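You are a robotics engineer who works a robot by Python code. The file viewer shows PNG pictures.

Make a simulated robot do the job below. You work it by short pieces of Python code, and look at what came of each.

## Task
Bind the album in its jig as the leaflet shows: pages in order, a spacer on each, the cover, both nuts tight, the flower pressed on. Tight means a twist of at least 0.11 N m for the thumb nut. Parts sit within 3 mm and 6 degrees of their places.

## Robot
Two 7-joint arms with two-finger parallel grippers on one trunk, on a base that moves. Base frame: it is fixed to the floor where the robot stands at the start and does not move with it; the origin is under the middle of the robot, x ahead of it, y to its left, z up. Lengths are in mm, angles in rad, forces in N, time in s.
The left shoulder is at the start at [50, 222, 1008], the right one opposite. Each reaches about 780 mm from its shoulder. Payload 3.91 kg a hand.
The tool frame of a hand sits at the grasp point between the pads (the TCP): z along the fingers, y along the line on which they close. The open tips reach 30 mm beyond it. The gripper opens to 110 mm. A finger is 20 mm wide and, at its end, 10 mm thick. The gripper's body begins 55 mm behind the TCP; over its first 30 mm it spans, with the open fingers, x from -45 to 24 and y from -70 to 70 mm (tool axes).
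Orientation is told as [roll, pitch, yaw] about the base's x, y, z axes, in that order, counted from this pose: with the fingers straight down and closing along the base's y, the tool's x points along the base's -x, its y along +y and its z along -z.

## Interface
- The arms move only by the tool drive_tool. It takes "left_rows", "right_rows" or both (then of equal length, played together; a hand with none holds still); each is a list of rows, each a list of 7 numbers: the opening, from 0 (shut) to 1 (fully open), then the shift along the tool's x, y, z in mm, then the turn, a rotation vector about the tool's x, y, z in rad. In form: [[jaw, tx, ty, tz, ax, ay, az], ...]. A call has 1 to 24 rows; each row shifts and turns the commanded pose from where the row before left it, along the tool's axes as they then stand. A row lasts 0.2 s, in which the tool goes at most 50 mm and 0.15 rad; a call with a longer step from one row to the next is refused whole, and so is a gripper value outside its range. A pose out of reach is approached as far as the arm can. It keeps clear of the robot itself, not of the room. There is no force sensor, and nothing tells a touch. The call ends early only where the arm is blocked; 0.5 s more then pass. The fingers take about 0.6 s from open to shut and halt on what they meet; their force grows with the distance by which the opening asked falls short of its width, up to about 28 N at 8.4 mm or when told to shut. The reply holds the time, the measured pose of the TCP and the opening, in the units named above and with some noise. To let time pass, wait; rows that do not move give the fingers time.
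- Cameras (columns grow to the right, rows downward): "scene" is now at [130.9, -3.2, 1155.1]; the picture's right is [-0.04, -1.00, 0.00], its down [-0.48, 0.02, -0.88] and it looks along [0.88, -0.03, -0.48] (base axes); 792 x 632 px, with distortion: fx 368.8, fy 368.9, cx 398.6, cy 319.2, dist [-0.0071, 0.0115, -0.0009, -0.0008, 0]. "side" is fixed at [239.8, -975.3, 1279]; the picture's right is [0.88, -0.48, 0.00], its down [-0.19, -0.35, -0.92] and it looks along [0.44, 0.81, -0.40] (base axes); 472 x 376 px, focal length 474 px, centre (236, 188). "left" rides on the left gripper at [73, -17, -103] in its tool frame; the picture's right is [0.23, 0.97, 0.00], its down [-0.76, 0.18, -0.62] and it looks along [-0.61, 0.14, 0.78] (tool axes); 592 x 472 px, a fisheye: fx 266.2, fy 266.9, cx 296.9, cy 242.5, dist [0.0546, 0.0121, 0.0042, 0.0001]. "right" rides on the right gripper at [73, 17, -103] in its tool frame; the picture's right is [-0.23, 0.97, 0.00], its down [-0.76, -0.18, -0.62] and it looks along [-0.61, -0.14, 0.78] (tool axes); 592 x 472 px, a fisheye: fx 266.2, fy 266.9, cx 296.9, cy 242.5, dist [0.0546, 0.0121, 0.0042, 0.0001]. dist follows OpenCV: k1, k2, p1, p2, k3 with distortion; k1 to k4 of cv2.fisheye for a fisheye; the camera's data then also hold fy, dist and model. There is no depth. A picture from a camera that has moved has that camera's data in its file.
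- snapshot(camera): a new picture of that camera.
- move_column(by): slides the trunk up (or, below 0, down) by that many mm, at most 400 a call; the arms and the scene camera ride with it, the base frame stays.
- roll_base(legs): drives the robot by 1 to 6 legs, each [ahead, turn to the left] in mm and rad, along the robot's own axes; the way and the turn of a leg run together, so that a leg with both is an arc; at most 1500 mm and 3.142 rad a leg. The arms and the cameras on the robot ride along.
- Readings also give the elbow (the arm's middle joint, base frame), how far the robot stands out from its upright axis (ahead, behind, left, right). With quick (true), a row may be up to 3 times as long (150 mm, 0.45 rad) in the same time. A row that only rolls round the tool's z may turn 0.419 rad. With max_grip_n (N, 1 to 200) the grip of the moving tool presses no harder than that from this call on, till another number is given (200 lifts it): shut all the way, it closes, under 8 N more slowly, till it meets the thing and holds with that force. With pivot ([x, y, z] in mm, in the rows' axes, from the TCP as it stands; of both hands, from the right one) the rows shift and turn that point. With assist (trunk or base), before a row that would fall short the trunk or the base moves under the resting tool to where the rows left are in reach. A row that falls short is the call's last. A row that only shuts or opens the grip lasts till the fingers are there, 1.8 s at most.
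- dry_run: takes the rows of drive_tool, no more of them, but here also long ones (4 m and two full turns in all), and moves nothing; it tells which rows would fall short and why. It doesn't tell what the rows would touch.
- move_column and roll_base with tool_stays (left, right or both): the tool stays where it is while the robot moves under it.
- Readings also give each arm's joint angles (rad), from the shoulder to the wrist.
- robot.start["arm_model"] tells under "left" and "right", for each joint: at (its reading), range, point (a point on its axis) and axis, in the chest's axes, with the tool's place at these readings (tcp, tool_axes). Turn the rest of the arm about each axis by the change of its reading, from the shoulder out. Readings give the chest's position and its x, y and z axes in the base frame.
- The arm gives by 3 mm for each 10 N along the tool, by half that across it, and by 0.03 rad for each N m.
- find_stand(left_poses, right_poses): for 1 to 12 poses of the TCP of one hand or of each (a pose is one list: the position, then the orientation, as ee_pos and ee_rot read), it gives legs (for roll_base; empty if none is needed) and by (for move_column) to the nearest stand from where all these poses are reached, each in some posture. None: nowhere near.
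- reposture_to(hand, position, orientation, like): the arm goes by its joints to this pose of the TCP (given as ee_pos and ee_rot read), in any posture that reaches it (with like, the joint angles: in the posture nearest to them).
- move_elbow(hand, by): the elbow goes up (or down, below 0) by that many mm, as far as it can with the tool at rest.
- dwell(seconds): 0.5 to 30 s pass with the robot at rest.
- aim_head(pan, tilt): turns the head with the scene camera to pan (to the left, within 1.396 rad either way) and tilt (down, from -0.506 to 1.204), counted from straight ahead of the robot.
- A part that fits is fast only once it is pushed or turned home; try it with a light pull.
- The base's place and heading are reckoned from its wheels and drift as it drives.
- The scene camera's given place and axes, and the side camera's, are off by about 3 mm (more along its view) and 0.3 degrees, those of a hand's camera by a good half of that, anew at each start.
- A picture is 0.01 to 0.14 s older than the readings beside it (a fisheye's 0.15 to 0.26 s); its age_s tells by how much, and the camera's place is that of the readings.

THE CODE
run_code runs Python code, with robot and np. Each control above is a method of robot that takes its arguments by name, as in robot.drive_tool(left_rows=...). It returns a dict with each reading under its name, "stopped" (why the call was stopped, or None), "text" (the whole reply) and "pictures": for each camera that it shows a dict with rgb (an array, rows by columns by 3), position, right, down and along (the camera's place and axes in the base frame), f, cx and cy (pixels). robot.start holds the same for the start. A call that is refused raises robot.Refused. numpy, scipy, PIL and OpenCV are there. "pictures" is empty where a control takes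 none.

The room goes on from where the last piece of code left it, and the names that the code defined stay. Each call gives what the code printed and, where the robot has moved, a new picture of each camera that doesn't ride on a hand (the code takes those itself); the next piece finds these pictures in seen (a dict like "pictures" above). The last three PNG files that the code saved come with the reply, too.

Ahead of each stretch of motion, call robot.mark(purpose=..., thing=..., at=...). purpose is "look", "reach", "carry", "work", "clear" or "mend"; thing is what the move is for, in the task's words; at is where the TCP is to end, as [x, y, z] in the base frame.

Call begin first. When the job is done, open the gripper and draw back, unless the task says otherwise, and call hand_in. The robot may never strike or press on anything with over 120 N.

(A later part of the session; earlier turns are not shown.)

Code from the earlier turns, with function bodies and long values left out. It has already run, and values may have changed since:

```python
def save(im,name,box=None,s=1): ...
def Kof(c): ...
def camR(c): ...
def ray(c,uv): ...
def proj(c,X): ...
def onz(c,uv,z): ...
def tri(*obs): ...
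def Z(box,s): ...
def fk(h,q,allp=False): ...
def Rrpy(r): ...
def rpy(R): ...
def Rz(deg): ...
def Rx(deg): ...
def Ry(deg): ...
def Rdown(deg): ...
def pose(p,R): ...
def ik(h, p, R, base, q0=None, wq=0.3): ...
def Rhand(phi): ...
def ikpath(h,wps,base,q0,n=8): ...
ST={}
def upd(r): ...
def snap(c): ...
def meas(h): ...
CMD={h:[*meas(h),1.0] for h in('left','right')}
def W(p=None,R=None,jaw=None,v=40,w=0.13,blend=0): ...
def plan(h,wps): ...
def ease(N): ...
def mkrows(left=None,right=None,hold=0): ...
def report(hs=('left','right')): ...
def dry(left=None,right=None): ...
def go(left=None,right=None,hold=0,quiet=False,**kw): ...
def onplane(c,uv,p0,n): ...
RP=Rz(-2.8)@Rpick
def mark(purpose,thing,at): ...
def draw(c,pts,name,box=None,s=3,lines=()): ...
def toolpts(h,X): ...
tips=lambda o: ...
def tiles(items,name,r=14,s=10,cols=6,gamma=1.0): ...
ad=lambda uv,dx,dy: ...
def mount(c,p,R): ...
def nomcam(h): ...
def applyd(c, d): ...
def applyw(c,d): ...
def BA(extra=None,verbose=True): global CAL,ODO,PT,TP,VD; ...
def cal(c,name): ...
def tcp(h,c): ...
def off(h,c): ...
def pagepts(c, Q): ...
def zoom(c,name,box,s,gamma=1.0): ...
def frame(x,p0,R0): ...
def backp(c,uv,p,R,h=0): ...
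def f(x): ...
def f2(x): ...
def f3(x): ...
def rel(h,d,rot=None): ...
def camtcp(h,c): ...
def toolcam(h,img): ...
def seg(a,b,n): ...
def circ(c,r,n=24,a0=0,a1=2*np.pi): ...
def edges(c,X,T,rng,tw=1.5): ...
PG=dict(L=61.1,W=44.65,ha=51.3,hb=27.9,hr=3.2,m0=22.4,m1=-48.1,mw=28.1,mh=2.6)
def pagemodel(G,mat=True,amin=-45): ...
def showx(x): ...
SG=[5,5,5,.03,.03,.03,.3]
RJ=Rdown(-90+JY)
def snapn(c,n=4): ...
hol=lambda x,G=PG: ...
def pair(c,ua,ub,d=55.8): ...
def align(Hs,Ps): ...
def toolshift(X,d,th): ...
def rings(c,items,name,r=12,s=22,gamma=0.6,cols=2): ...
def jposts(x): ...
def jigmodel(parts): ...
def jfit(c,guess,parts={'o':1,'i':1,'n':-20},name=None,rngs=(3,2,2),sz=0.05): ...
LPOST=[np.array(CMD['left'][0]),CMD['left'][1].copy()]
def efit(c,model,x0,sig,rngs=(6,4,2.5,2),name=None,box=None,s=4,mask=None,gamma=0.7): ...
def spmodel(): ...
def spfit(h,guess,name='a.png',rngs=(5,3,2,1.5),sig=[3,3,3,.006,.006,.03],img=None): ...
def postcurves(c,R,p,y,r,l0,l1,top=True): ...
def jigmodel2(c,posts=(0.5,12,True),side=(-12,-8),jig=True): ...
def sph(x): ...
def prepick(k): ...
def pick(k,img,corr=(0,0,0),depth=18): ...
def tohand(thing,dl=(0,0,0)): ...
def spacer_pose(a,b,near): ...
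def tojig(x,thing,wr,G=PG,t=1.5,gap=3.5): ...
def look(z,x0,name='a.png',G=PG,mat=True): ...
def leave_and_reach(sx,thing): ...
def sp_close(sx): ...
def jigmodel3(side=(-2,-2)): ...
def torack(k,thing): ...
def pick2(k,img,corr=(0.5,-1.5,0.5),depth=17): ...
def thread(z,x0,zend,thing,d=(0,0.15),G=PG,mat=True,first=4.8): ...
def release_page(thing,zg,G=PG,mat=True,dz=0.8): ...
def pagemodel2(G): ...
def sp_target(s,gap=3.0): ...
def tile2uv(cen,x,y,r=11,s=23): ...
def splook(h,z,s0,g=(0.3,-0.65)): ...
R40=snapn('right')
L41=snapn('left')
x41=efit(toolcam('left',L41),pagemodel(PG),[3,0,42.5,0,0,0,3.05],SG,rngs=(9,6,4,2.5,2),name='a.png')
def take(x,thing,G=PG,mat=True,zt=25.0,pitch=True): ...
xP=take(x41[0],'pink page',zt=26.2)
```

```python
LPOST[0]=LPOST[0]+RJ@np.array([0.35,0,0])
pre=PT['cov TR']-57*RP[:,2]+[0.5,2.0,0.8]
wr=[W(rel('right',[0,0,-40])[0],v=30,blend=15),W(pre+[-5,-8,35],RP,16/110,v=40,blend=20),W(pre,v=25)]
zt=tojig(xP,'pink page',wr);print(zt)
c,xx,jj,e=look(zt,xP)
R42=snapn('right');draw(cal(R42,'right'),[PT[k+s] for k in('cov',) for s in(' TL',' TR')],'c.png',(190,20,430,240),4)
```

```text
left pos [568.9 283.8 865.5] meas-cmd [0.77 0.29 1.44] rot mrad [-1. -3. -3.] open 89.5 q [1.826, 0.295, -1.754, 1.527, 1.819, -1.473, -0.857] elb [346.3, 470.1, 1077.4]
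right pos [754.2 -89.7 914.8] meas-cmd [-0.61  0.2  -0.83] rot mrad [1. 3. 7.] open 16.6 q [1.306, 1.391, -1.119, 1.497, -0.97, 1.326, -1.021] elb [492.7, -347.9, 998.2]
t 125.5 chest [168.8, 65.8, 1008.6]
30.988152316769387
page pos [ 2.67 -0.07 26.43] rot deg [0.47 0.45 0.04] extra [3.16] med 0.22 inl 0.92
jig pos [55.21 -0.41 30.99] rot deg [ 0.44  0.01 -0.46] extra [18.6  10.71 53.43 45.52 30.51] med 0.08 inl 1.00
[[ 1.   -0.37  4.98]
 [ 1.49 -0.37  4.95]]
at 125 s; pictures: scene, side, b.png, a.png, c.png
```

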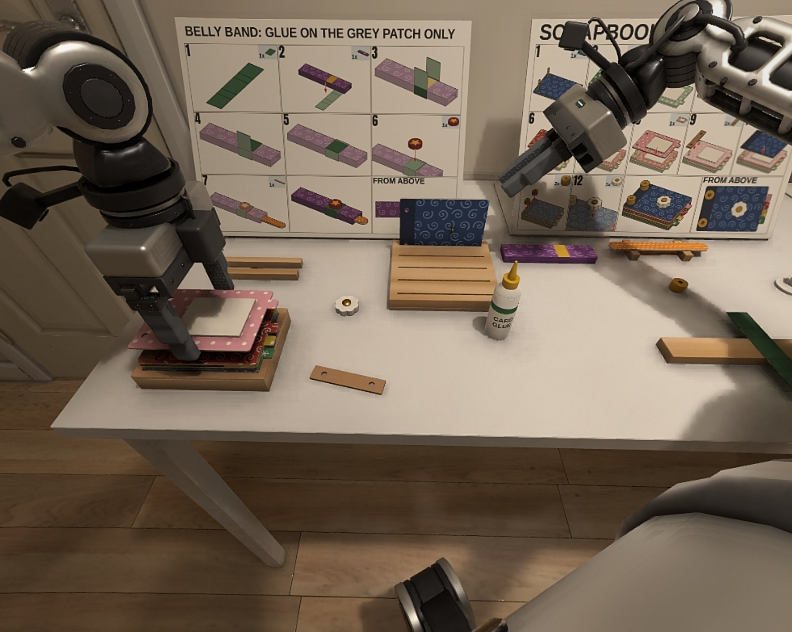

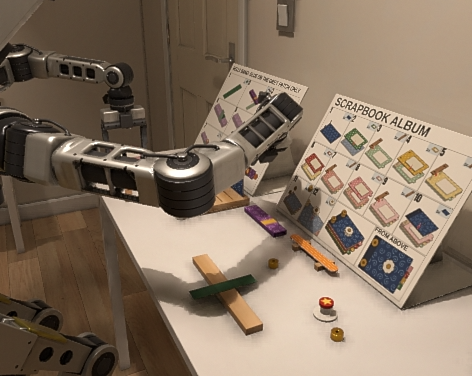

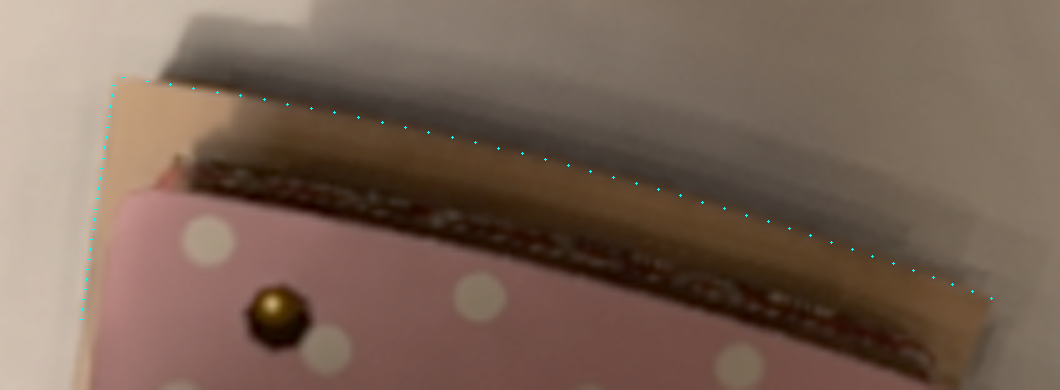

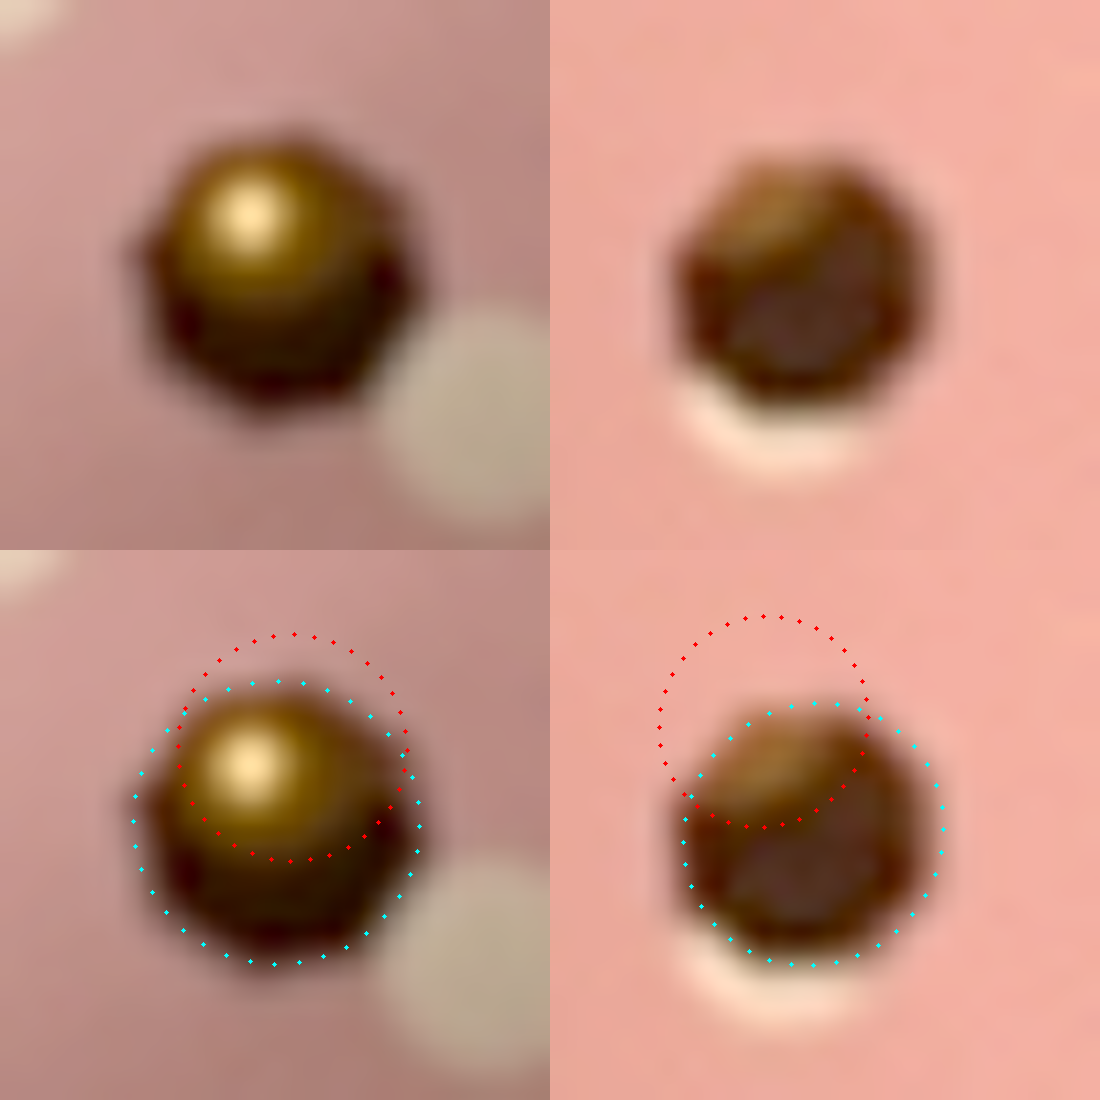

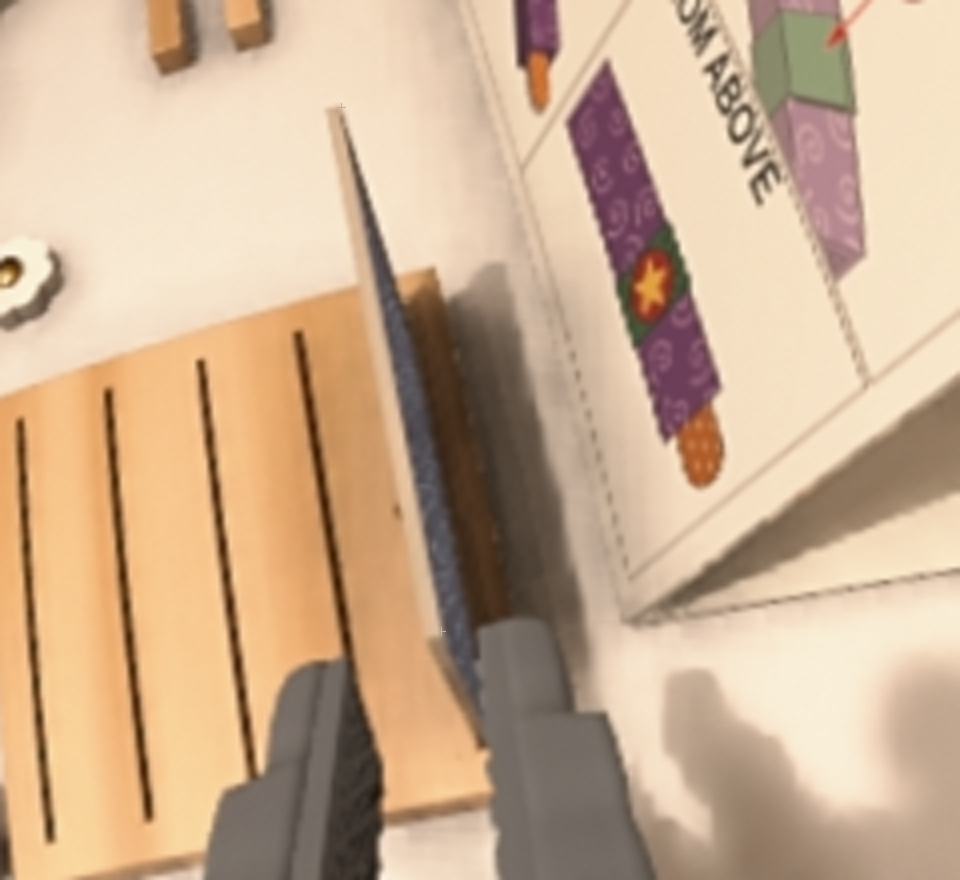

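```python
p,R=rel('left',[0.55,-0.15,2.2],[0,0,-0.008]);go(left=[W(p,R,v=10)],hold=2)
c,xx,jj,e=look(zt-2.2,xP)
```

```text
left pos [568.9 284.6 862.5] meas-cmd [0.9  0.53 0.64] rot mrad [-2. -3. -1.] open 89.5 q [1.822, 0.298, -1.758, 1.527, 1.815, -1.47, -0.85] elb [346.7, 468.5, 1076.0]
t 126.1 chest [168.8, 65.8, 1008.6]
page pos [ 2.63 -0.04 26.47] rot deg [ 0.45  0.46 -0.03] extra [3.18] med 0.24 inl 0.96
jig pos [53.58  0.18 28.79] rot deg [ 0.44  0.   -0.01] extra [18.6  10.71 53.43 45.52 30.51] med 0.10 inl 0.98
[[-0.34  0.24  2.74]
 [-0.37  0.24  2.73]]
at 126 s; pictures: scene, side, b.png, a.png
```

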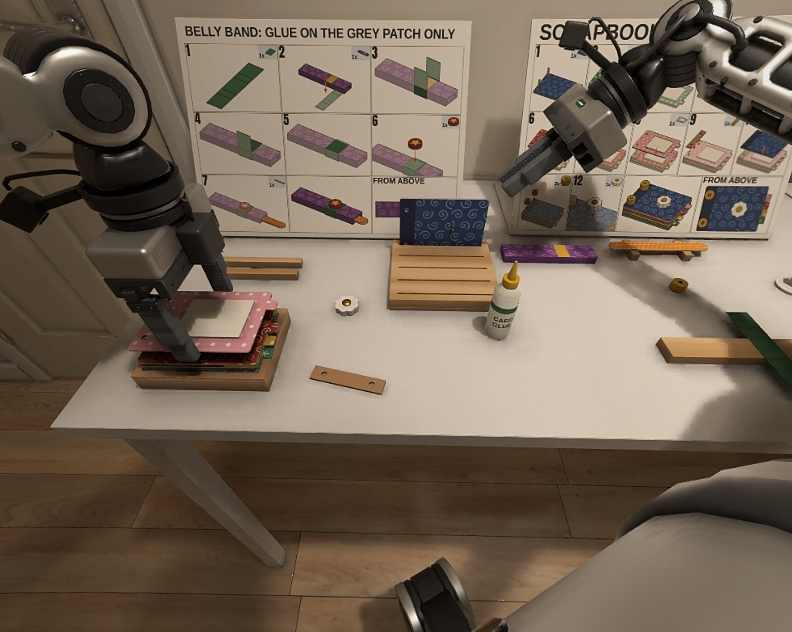

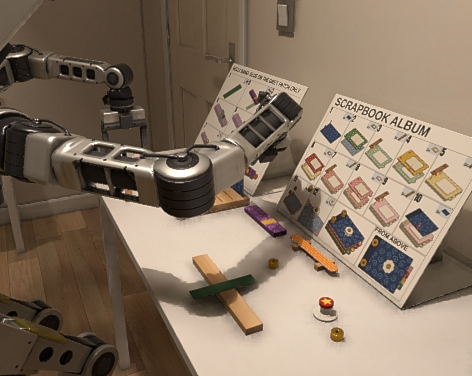

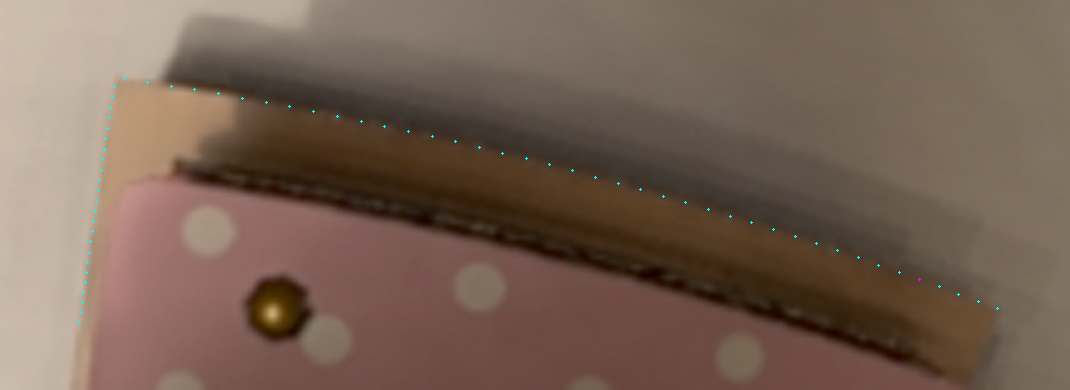

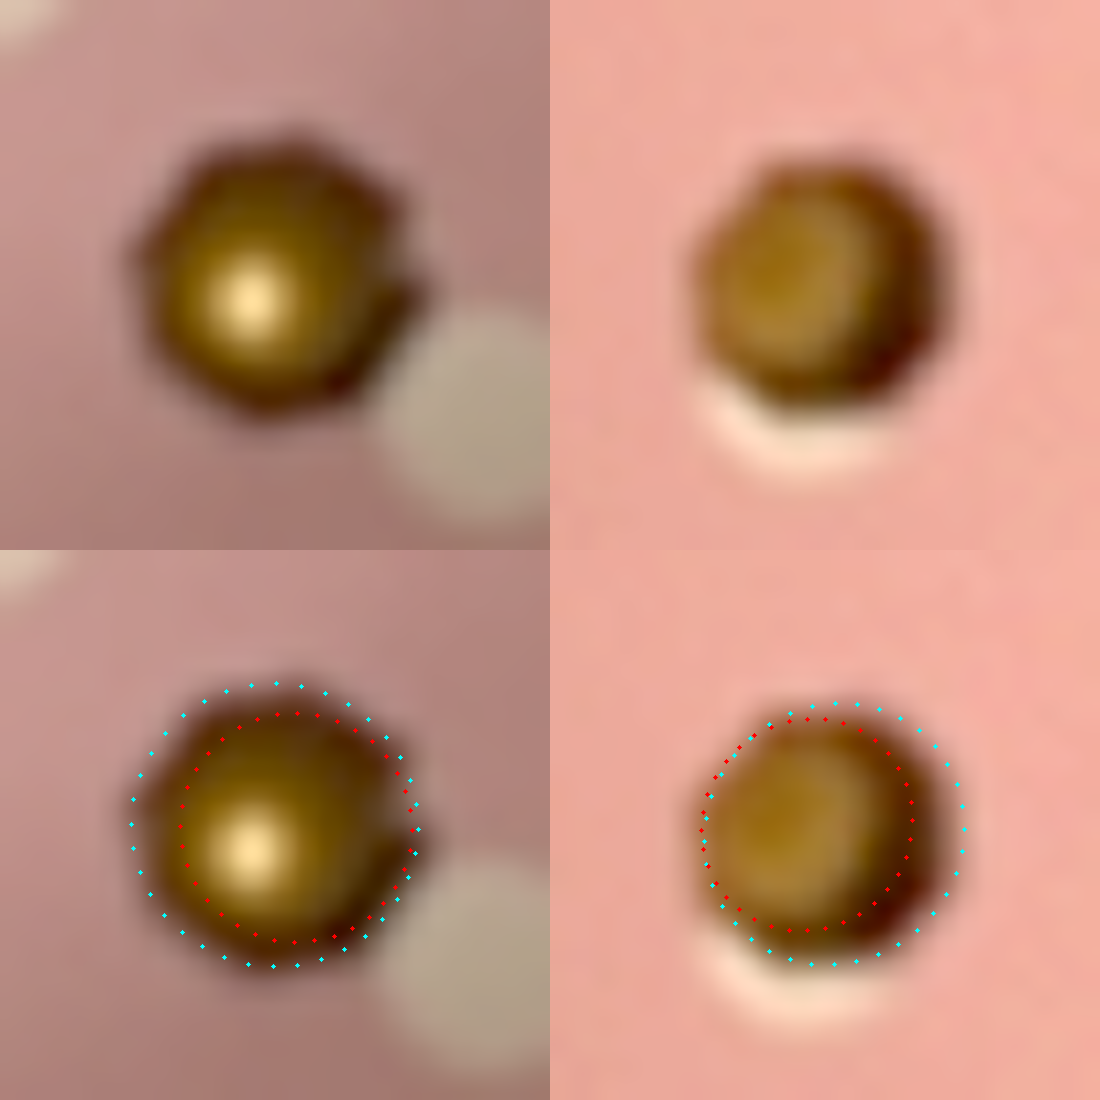

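```python
ok=thread(zt-1.6,xx,13.8,'pink page',d=(-0.25,-0.25),first=5.2)
```

```text
page pos [ 2.66 -0.06 26.39] rot deg [0.53 0.61 0.03] extra [3.19] med 0.23 inl 0.96
jig pos [53.78 -0.44 24.19] rot deg [0.44 0.   0.08] extra [18.6  10.71 53.43 45.52 30.51] med 0.10 inl 0.98
[[-0.14 -0.41 -1.61]
 [-0.19 -0.41 -1.69]]
hole rise [-0.25 -0.18]
left pos [570.  284.3 849.8] meas-cmd [2.55 0.58 3.53] rot mrad [ 4. -4. -1.] open 89.5 q [1.796, 0.295, -1.77, 1.529, 1.789, -1.45, -0.845] elb [347.7, 471.1, 1070.5]
t 128.4 chest [168.5, 65.7, 1008.6]
page pos [ 2.66 -0.03 25.88] rot deg [0.8  4.25 0.07] extra [3.22] med 0.24 inl 0.92
jig pos [53.39 -0.34 13.45] rot deg [0.44 0.   0.1 ] extra [18.6  10.71 53.43 45.52 30.51] med 0.12 inl 0.88
at 128 s; pictures: scene, side, a.png, b.png
```

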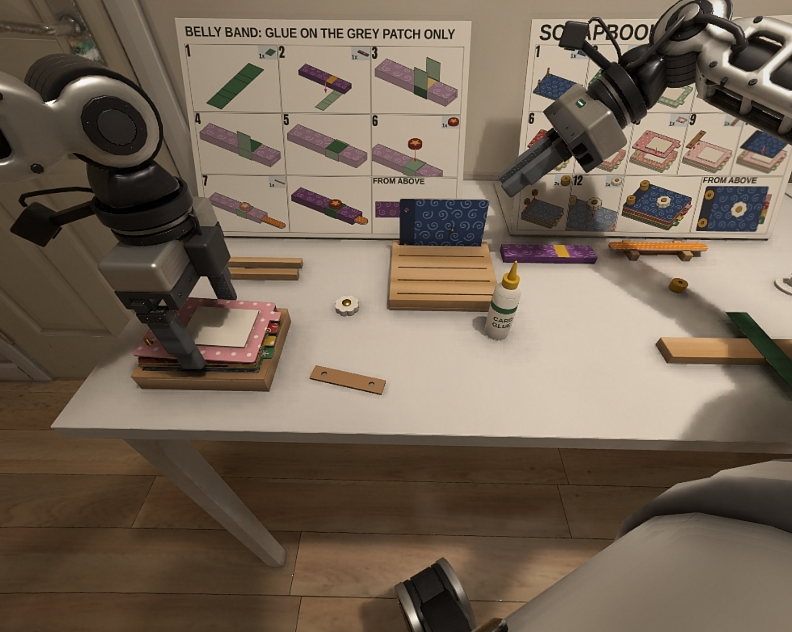

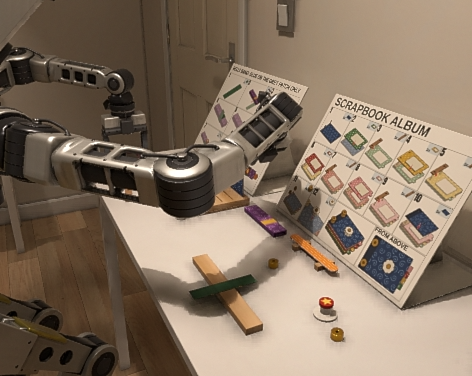

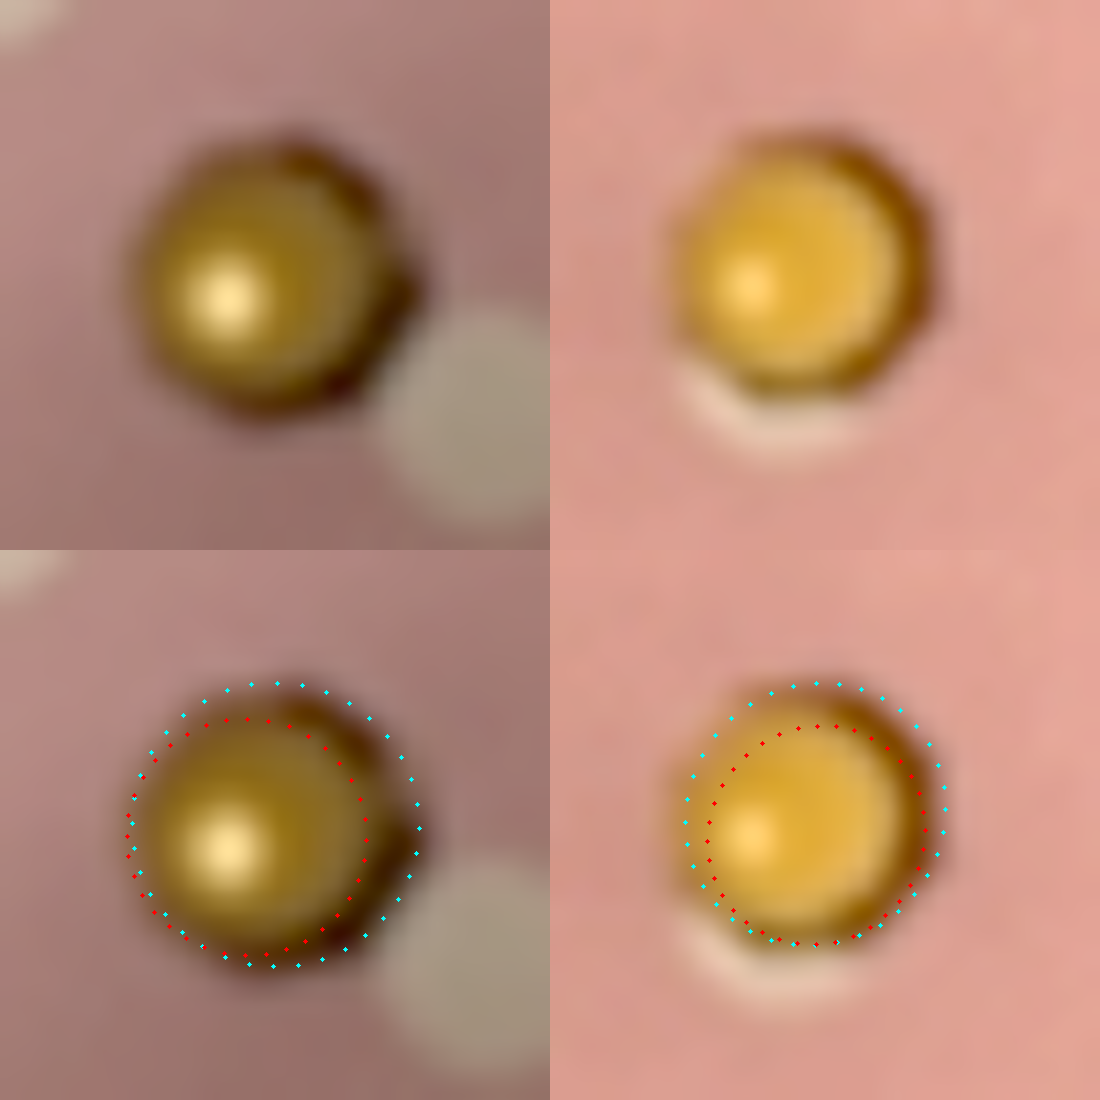

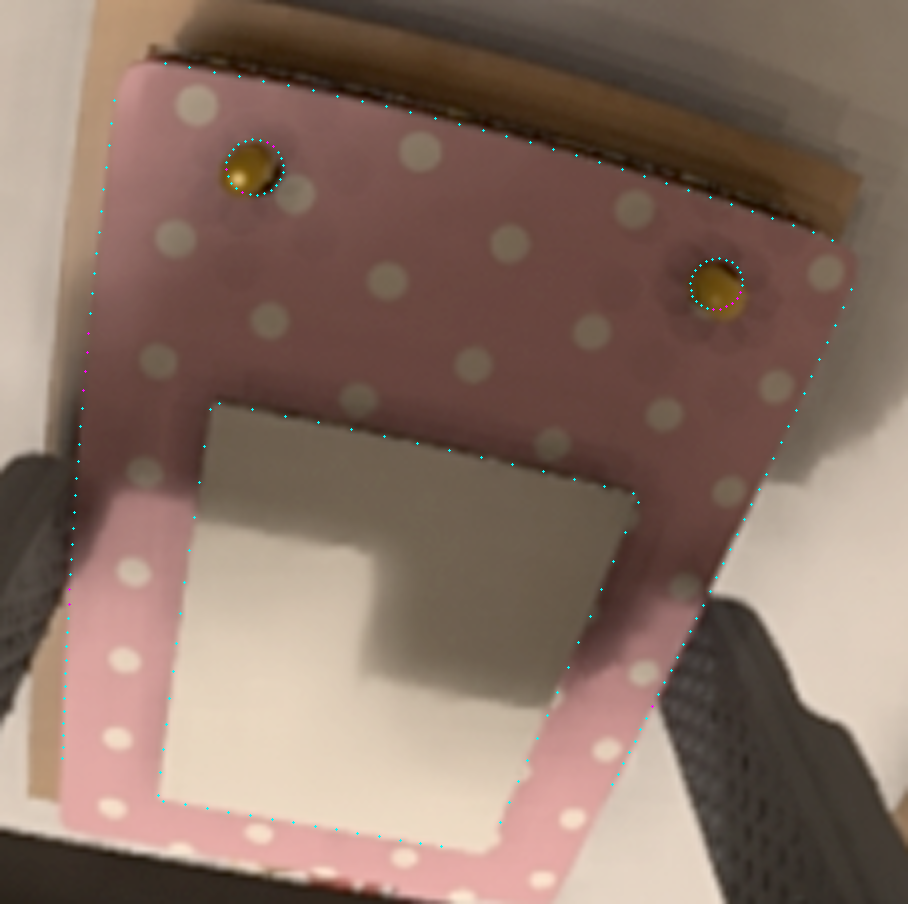

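```python
L=release_page('pink page',13.5,dz=0)
save(L['rgb'],'a.png',None,2)
report(['left','right'])
```

```text
page pos [ 2.45  0.16 23.11] rot deg [0.85 4.45 0.14] extra [3.12] med 0.21 inl 0.92
jig pos [53.43 -0.74 13.4 ] rot deg [ 0.44  0.   -0.02] extra [18.6  10.71 53.43 45.52 30.51] med 0.11 inl 0.89
[[0.22 1.05 5.53]
 [0.11 1.04 5.93]]
left pos [569.9 285.2 846.2] meas-cmd [ 2.45  1.48 -0.07] rot mrad [-5. -5. -2.] open 102.5 q [1.791, 0.297, -1.77, 1.529, 1.789, -1.445, -0.846] elb [348.8, 469.6, 1065.5]
right pos [754.2 -89.8 915.2] meas-cmd [-0.61  0.1  -0.43] rot mrad [-2.  2.  5.] open 16.6 q [1.306, 1.391, -1.119, 1.497, -0.97, 1.326, -1.021] elb [492.7, -347.9, 998.2]
t 129.6 chest [168.8, 65.8, 1008.6]
at 130 s; pictures: scene, side, b.png, a.png
```

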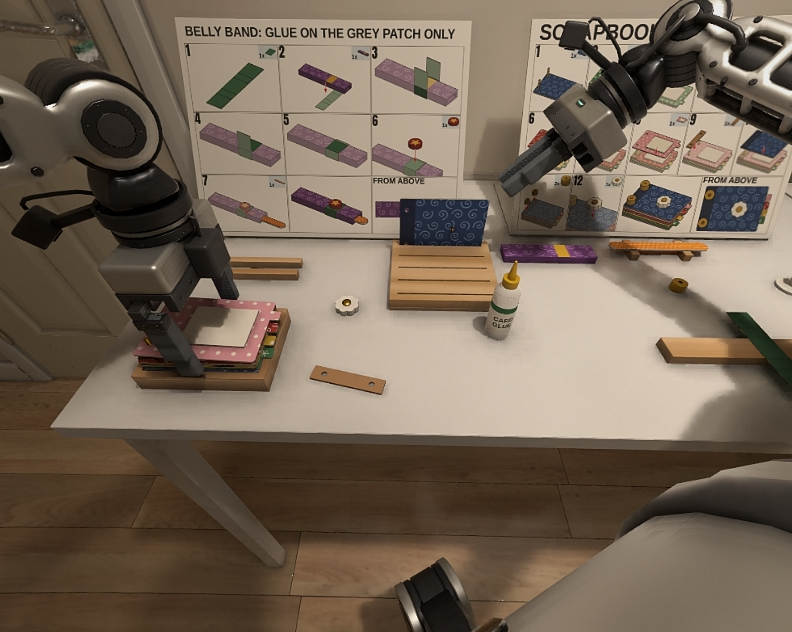

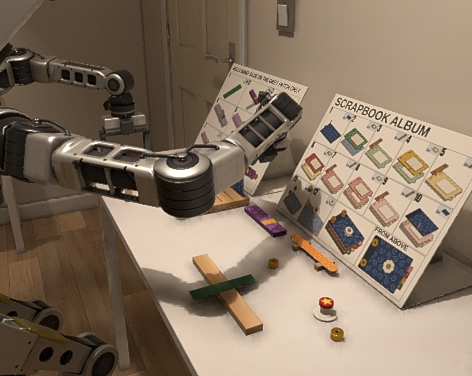

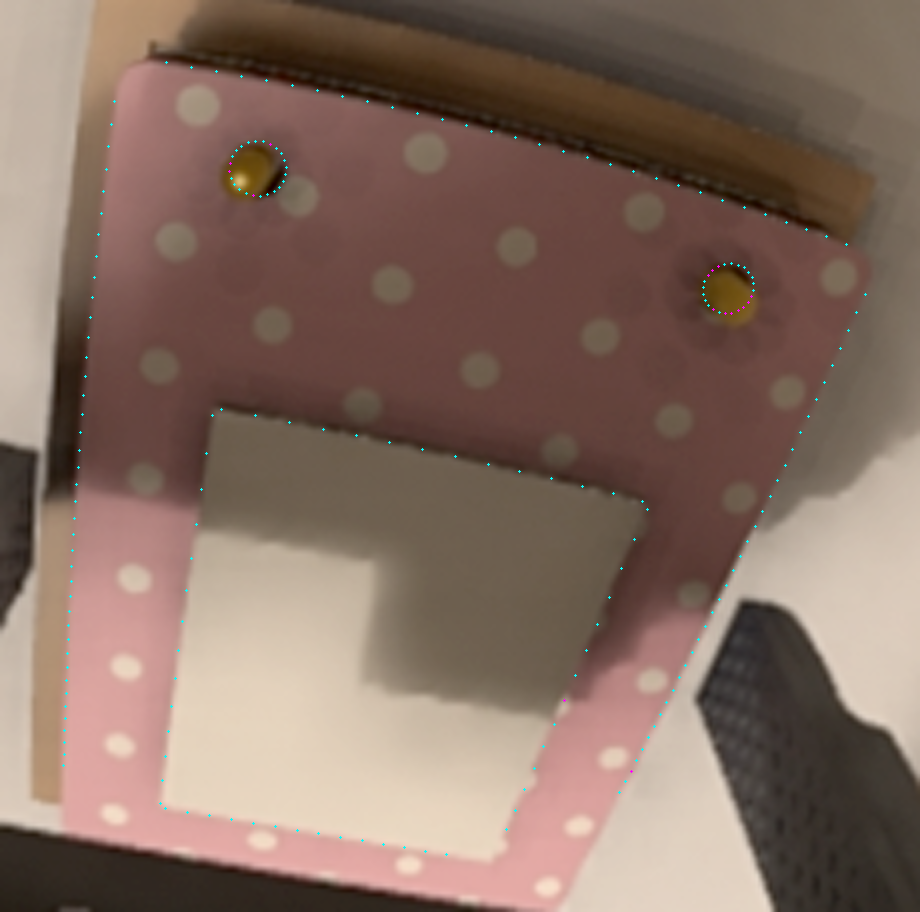

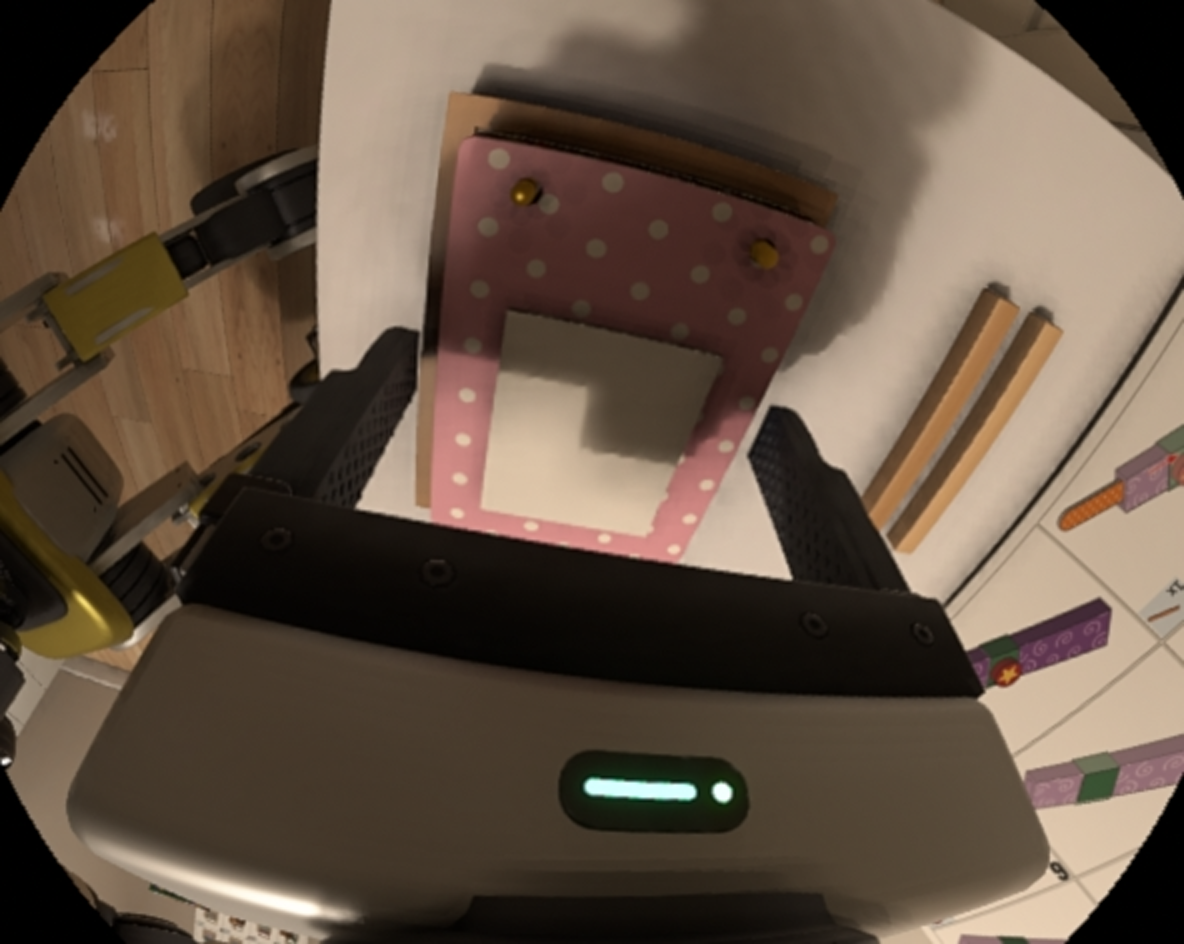

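```python
S=snapn('scene');save(S['rgb'],'a.png',(120,280,310,400),6)
L=snapn('left');save(L['rgb'],'b.png',(210,35,430,160),5)
c=toolcam('left',L)
x=efit(c,pagemodel(PG,True),[3,0,23,0,0.07,0,3.05],[5,5,5,.03,.03,.03,.1],name=None);print('page',showx(x))
j=jfit(c,[54.1,0,13.4],parts={'o':1,'n':-5,'f':-5},sz=2);print('jig',showx(j));print(hol(x[0],PG)-jposts(j[0]))
print(ST.keys())
print(CMD['left'])
print(PG)
```

```text
page pos [ 2.45  0.16 23.11] rot deg [0.85 4.46 0.14] extra [3.12] med 0.21 inl 0.92
jig pos [53.43 -0.75 13.38] rot deg [ 0.44  0.   -0.02] extra [18.6  10.71 53.43 45.52 30.51] med 0.10 inl 0.89
[[0.22 1.06 5.55]
 [0.1  1.06 5.95]]
dict_keys(['stopped', 'time', 'left_ee_pos', 'left_ee_rot', 'left_opening', 'left_joint angles', 'left_elbow', 'right_ee_pos', 'right_ee_rot', 'right_opening', 'right_joint angles', 'right_elbow', 'trunk travel left (down, up)', 'robot x, y, heading', 'stands out', 'chest position', 'chest axes', 'head pan, tilt', "left joints allow a turn about the tool's z of", "right joints allow a turn about the tool's z of"])
[array([567.45, 283.72, 846.27]), array([[ 0.04,  1.  ,  0.  ],
       [ 1.  , -0.04,  0.  ],
       [ 0.  ,  0.  , -1.  ]]), np.float64(0.9272727272727272)]
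{'L': 61.1, 'W': 44.65, 'ha': 51.3, 'hb': 27.9, 'hr': 3.2, 'm0': 22.4, 'm1': -48.1, 'mw': 28.1, 'mh': 2.6}
at 130 s; pictures: a.png, b.png
```

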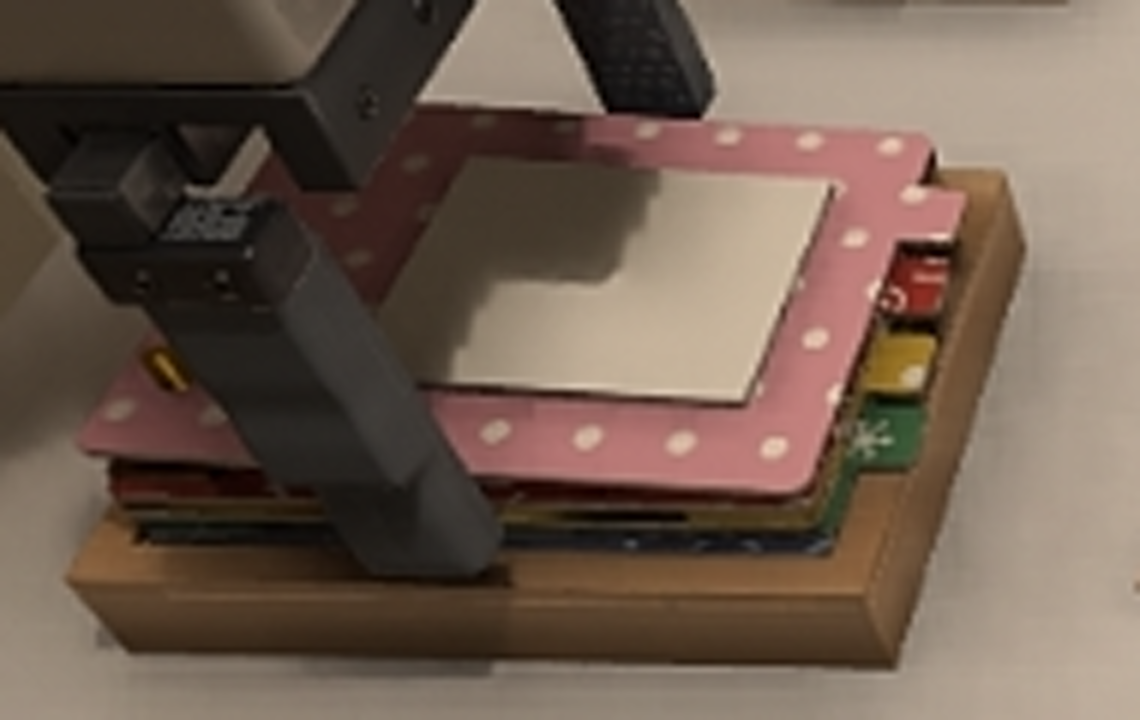

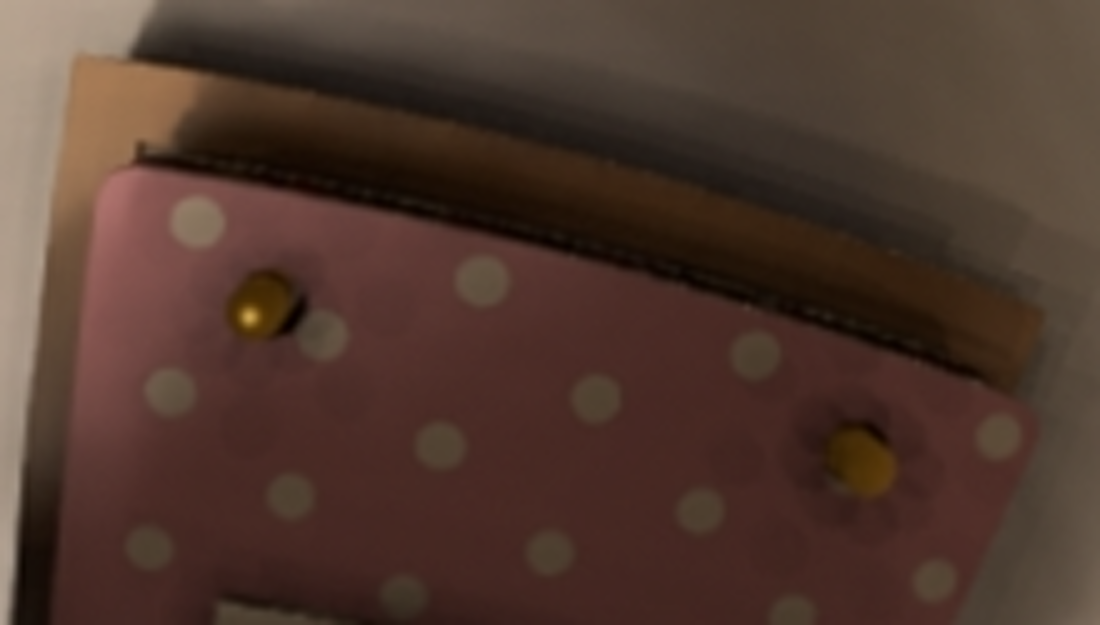

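```python
cs=cal(S,'scene')
for nm,uv,z in [('jig near right top',(120+865/6,280+597/6),802),('jig far right top',(120+1003/6,280+170/6),802),('sp a',(314,366),782),('sp b',(310,378),782),('sp c',(386,380),782),('sp d',(383,393),782)]:
    print(nm,onz(cs,uv,z))
cs1,Rs1,yw=spacer_pose('s1 hL','s1 hR',-15);print(cs1,yw,PT['s1 hL'],PT['s1 hR'])
p0=CMD['left'][0]
wl=[W(p0+[0,0,45],jaw=104/110,v=25,blend=20),W([cs1[0]+3,cs1[1]+12,880],Rs1,v=40,blend=30),W([cs1[0],cs1[1],828],v=25)]
dry(left=wl)
```

```text
jig near right top [511.53 217.25 802.  ]
jig far right top [618.4  213.74 802.  ]
sp a [543.45 172.99 782.  ]
sp b [526.85 175.1  782.  ]
sp c [522.84  90.27 782.  ]
sp d [506.01  93.4  782.  ]
[526.27 133.46 781.79] -15.478395752209408 [533.74 160.44 781.76] [518.79 106.47 781.81]
rows 15
every row is in reach
at 130 s; pictures: scene, side
```

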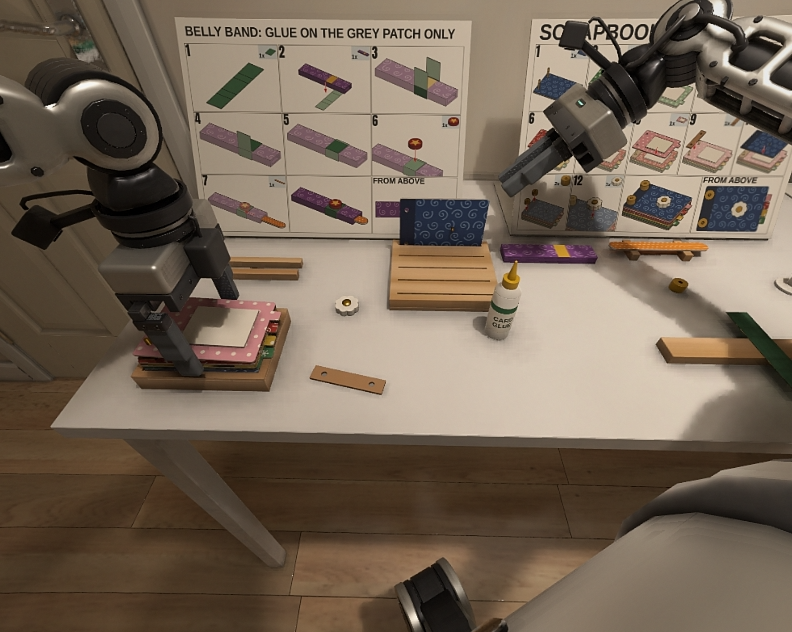

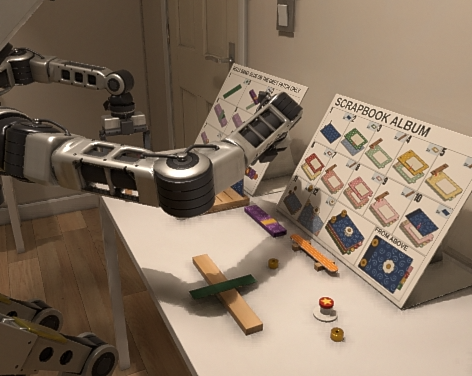

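```python
mark('reach','spacer',[cs1[0],cs1[1],809.5])
go(left=wl,hold=2)
sx,c=spfit('left',[0,0,45])
save(snap('left')['rgb'],'b.png',None,2)
```

```text
left pos [528.3 133.6 826.9] meas-cmd [ 2.03  0.14 -1.1 ] rot mrad [-6. -2.  1.] open 103.4 q [1.913, -0.049, -1.874, 1.609, 1.918, -1.25, 0.848] elb [391.6, 374.3, 1098.3]
t 133.1 chest [168.4, 65.5, 1005.8]
spacer pos [ 1.28 -0.98 45.47] rot deg [ 0.07 -0.47  0.32] extra [41.9   9.    3.03  2.23] med 0.20 inl 1.00
at 133 s; pictures: scene, side, a.png, b.png
```

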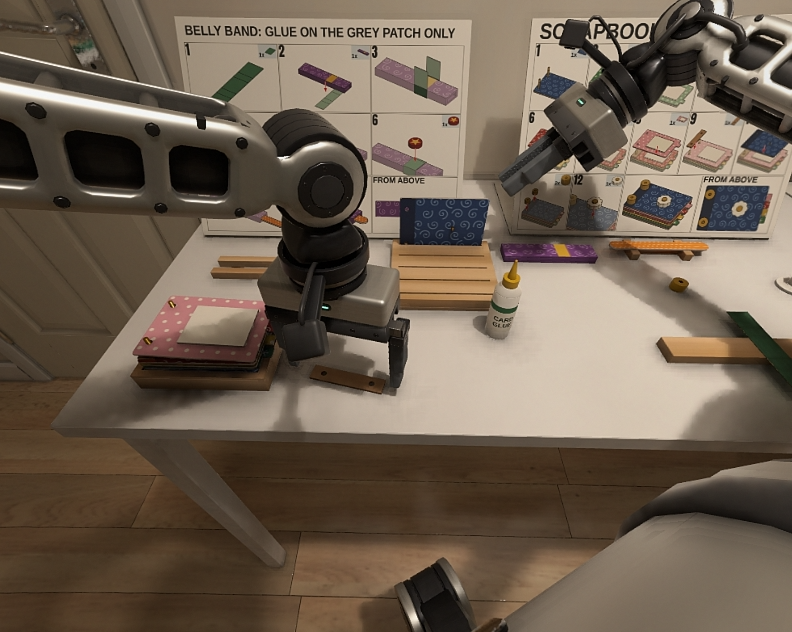

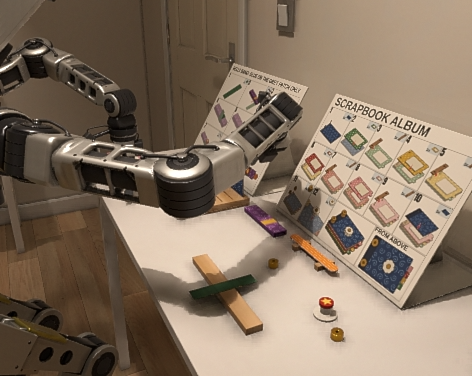

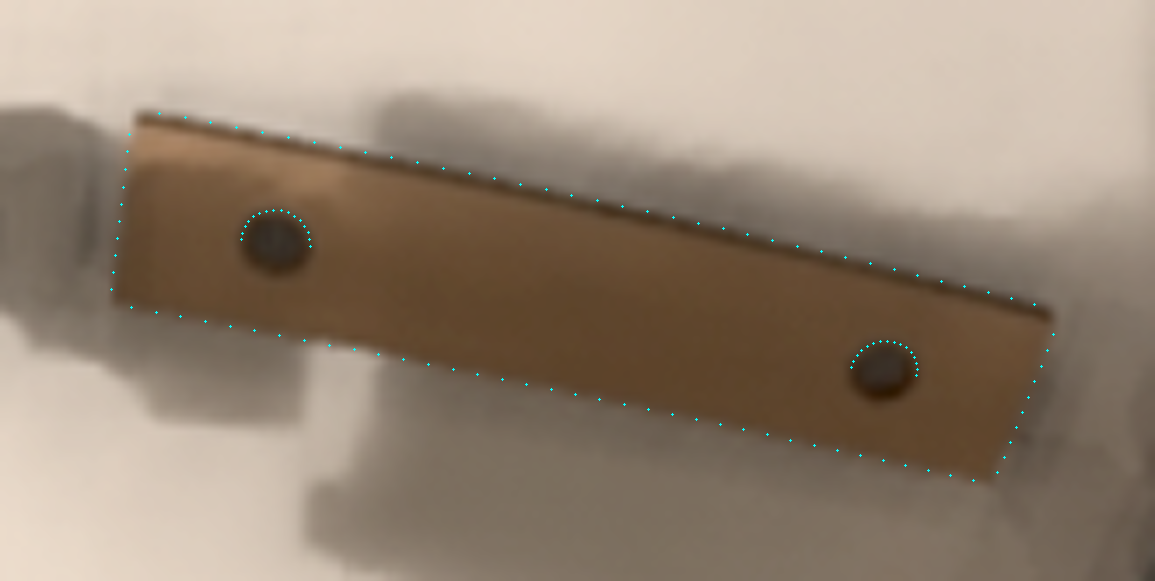

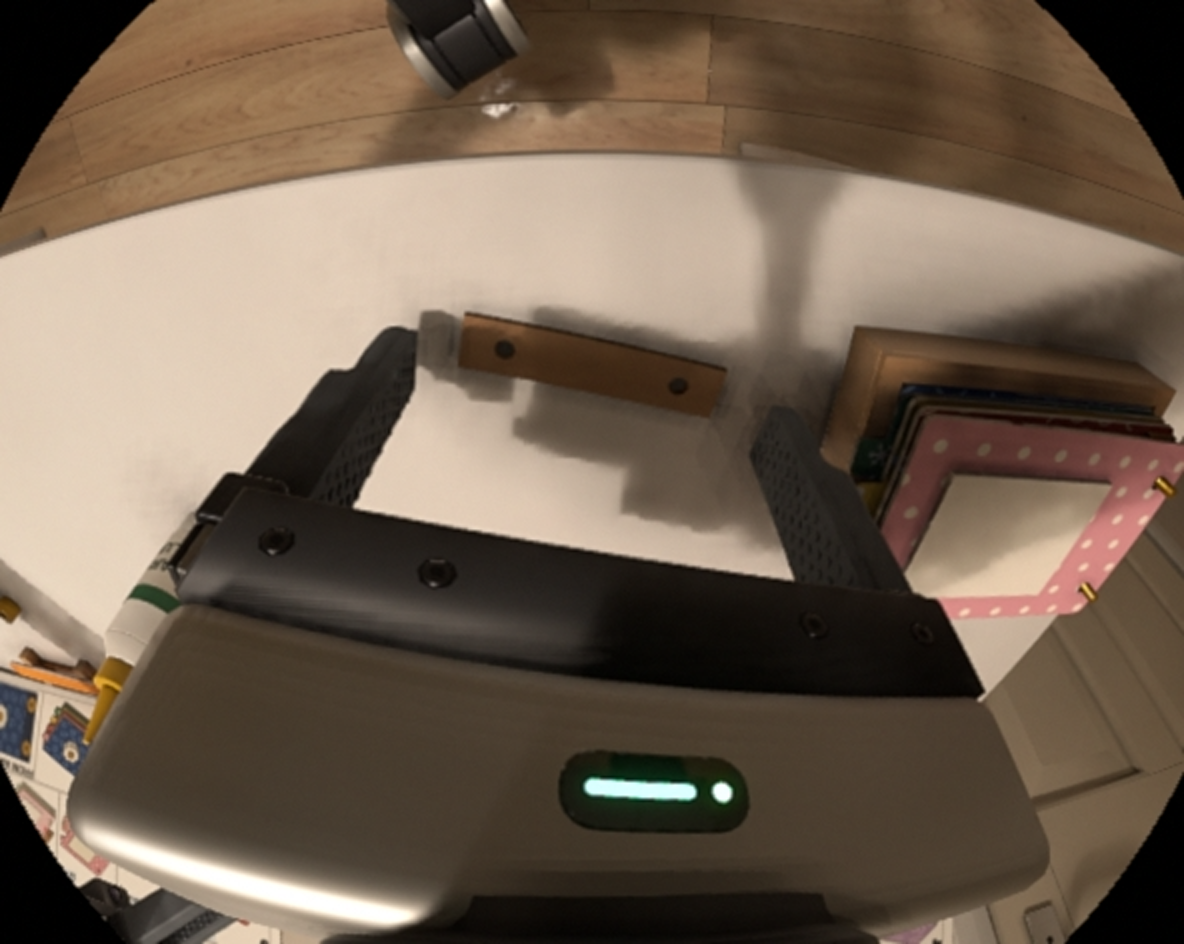

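```python
S=snapn('scene');save(S['rgb'],'c.png',(120,280,310,400),6)
pg,Rg=rel('left',[sx[0],sx[1],sx[2]-27.9],[0,0,sx[5]])
go(left=[W(pg,Rg,v=6)],hold=2)
sx,c=spfit('left',[0,0,27.9])
save(snapn('left')['rgb'],'b.png',(180,130,440,280),4)
```

```text
left pos [526.3 133.4 812.5] meas-cmd [1.53 0.54 2.07] rot mrad [-6. -2. -2.] open 103.4 q [1.885, -0.058, -1.895, 1.613, 1.89, -1.227, 0.85] elb [389.6, 374.9, 1090.8]
t 134.6 chest [168.4, 65.5, 1005.8]
spacer pos [ 0.82 -0.14 30.13] rot deg [-0.   -0.47 -0.32] extra [41.9   9.    3.01  2.24] med 0.16 inl 1.00
at 135 s; pictures: scene, side, c.png, a.png, b.png
```

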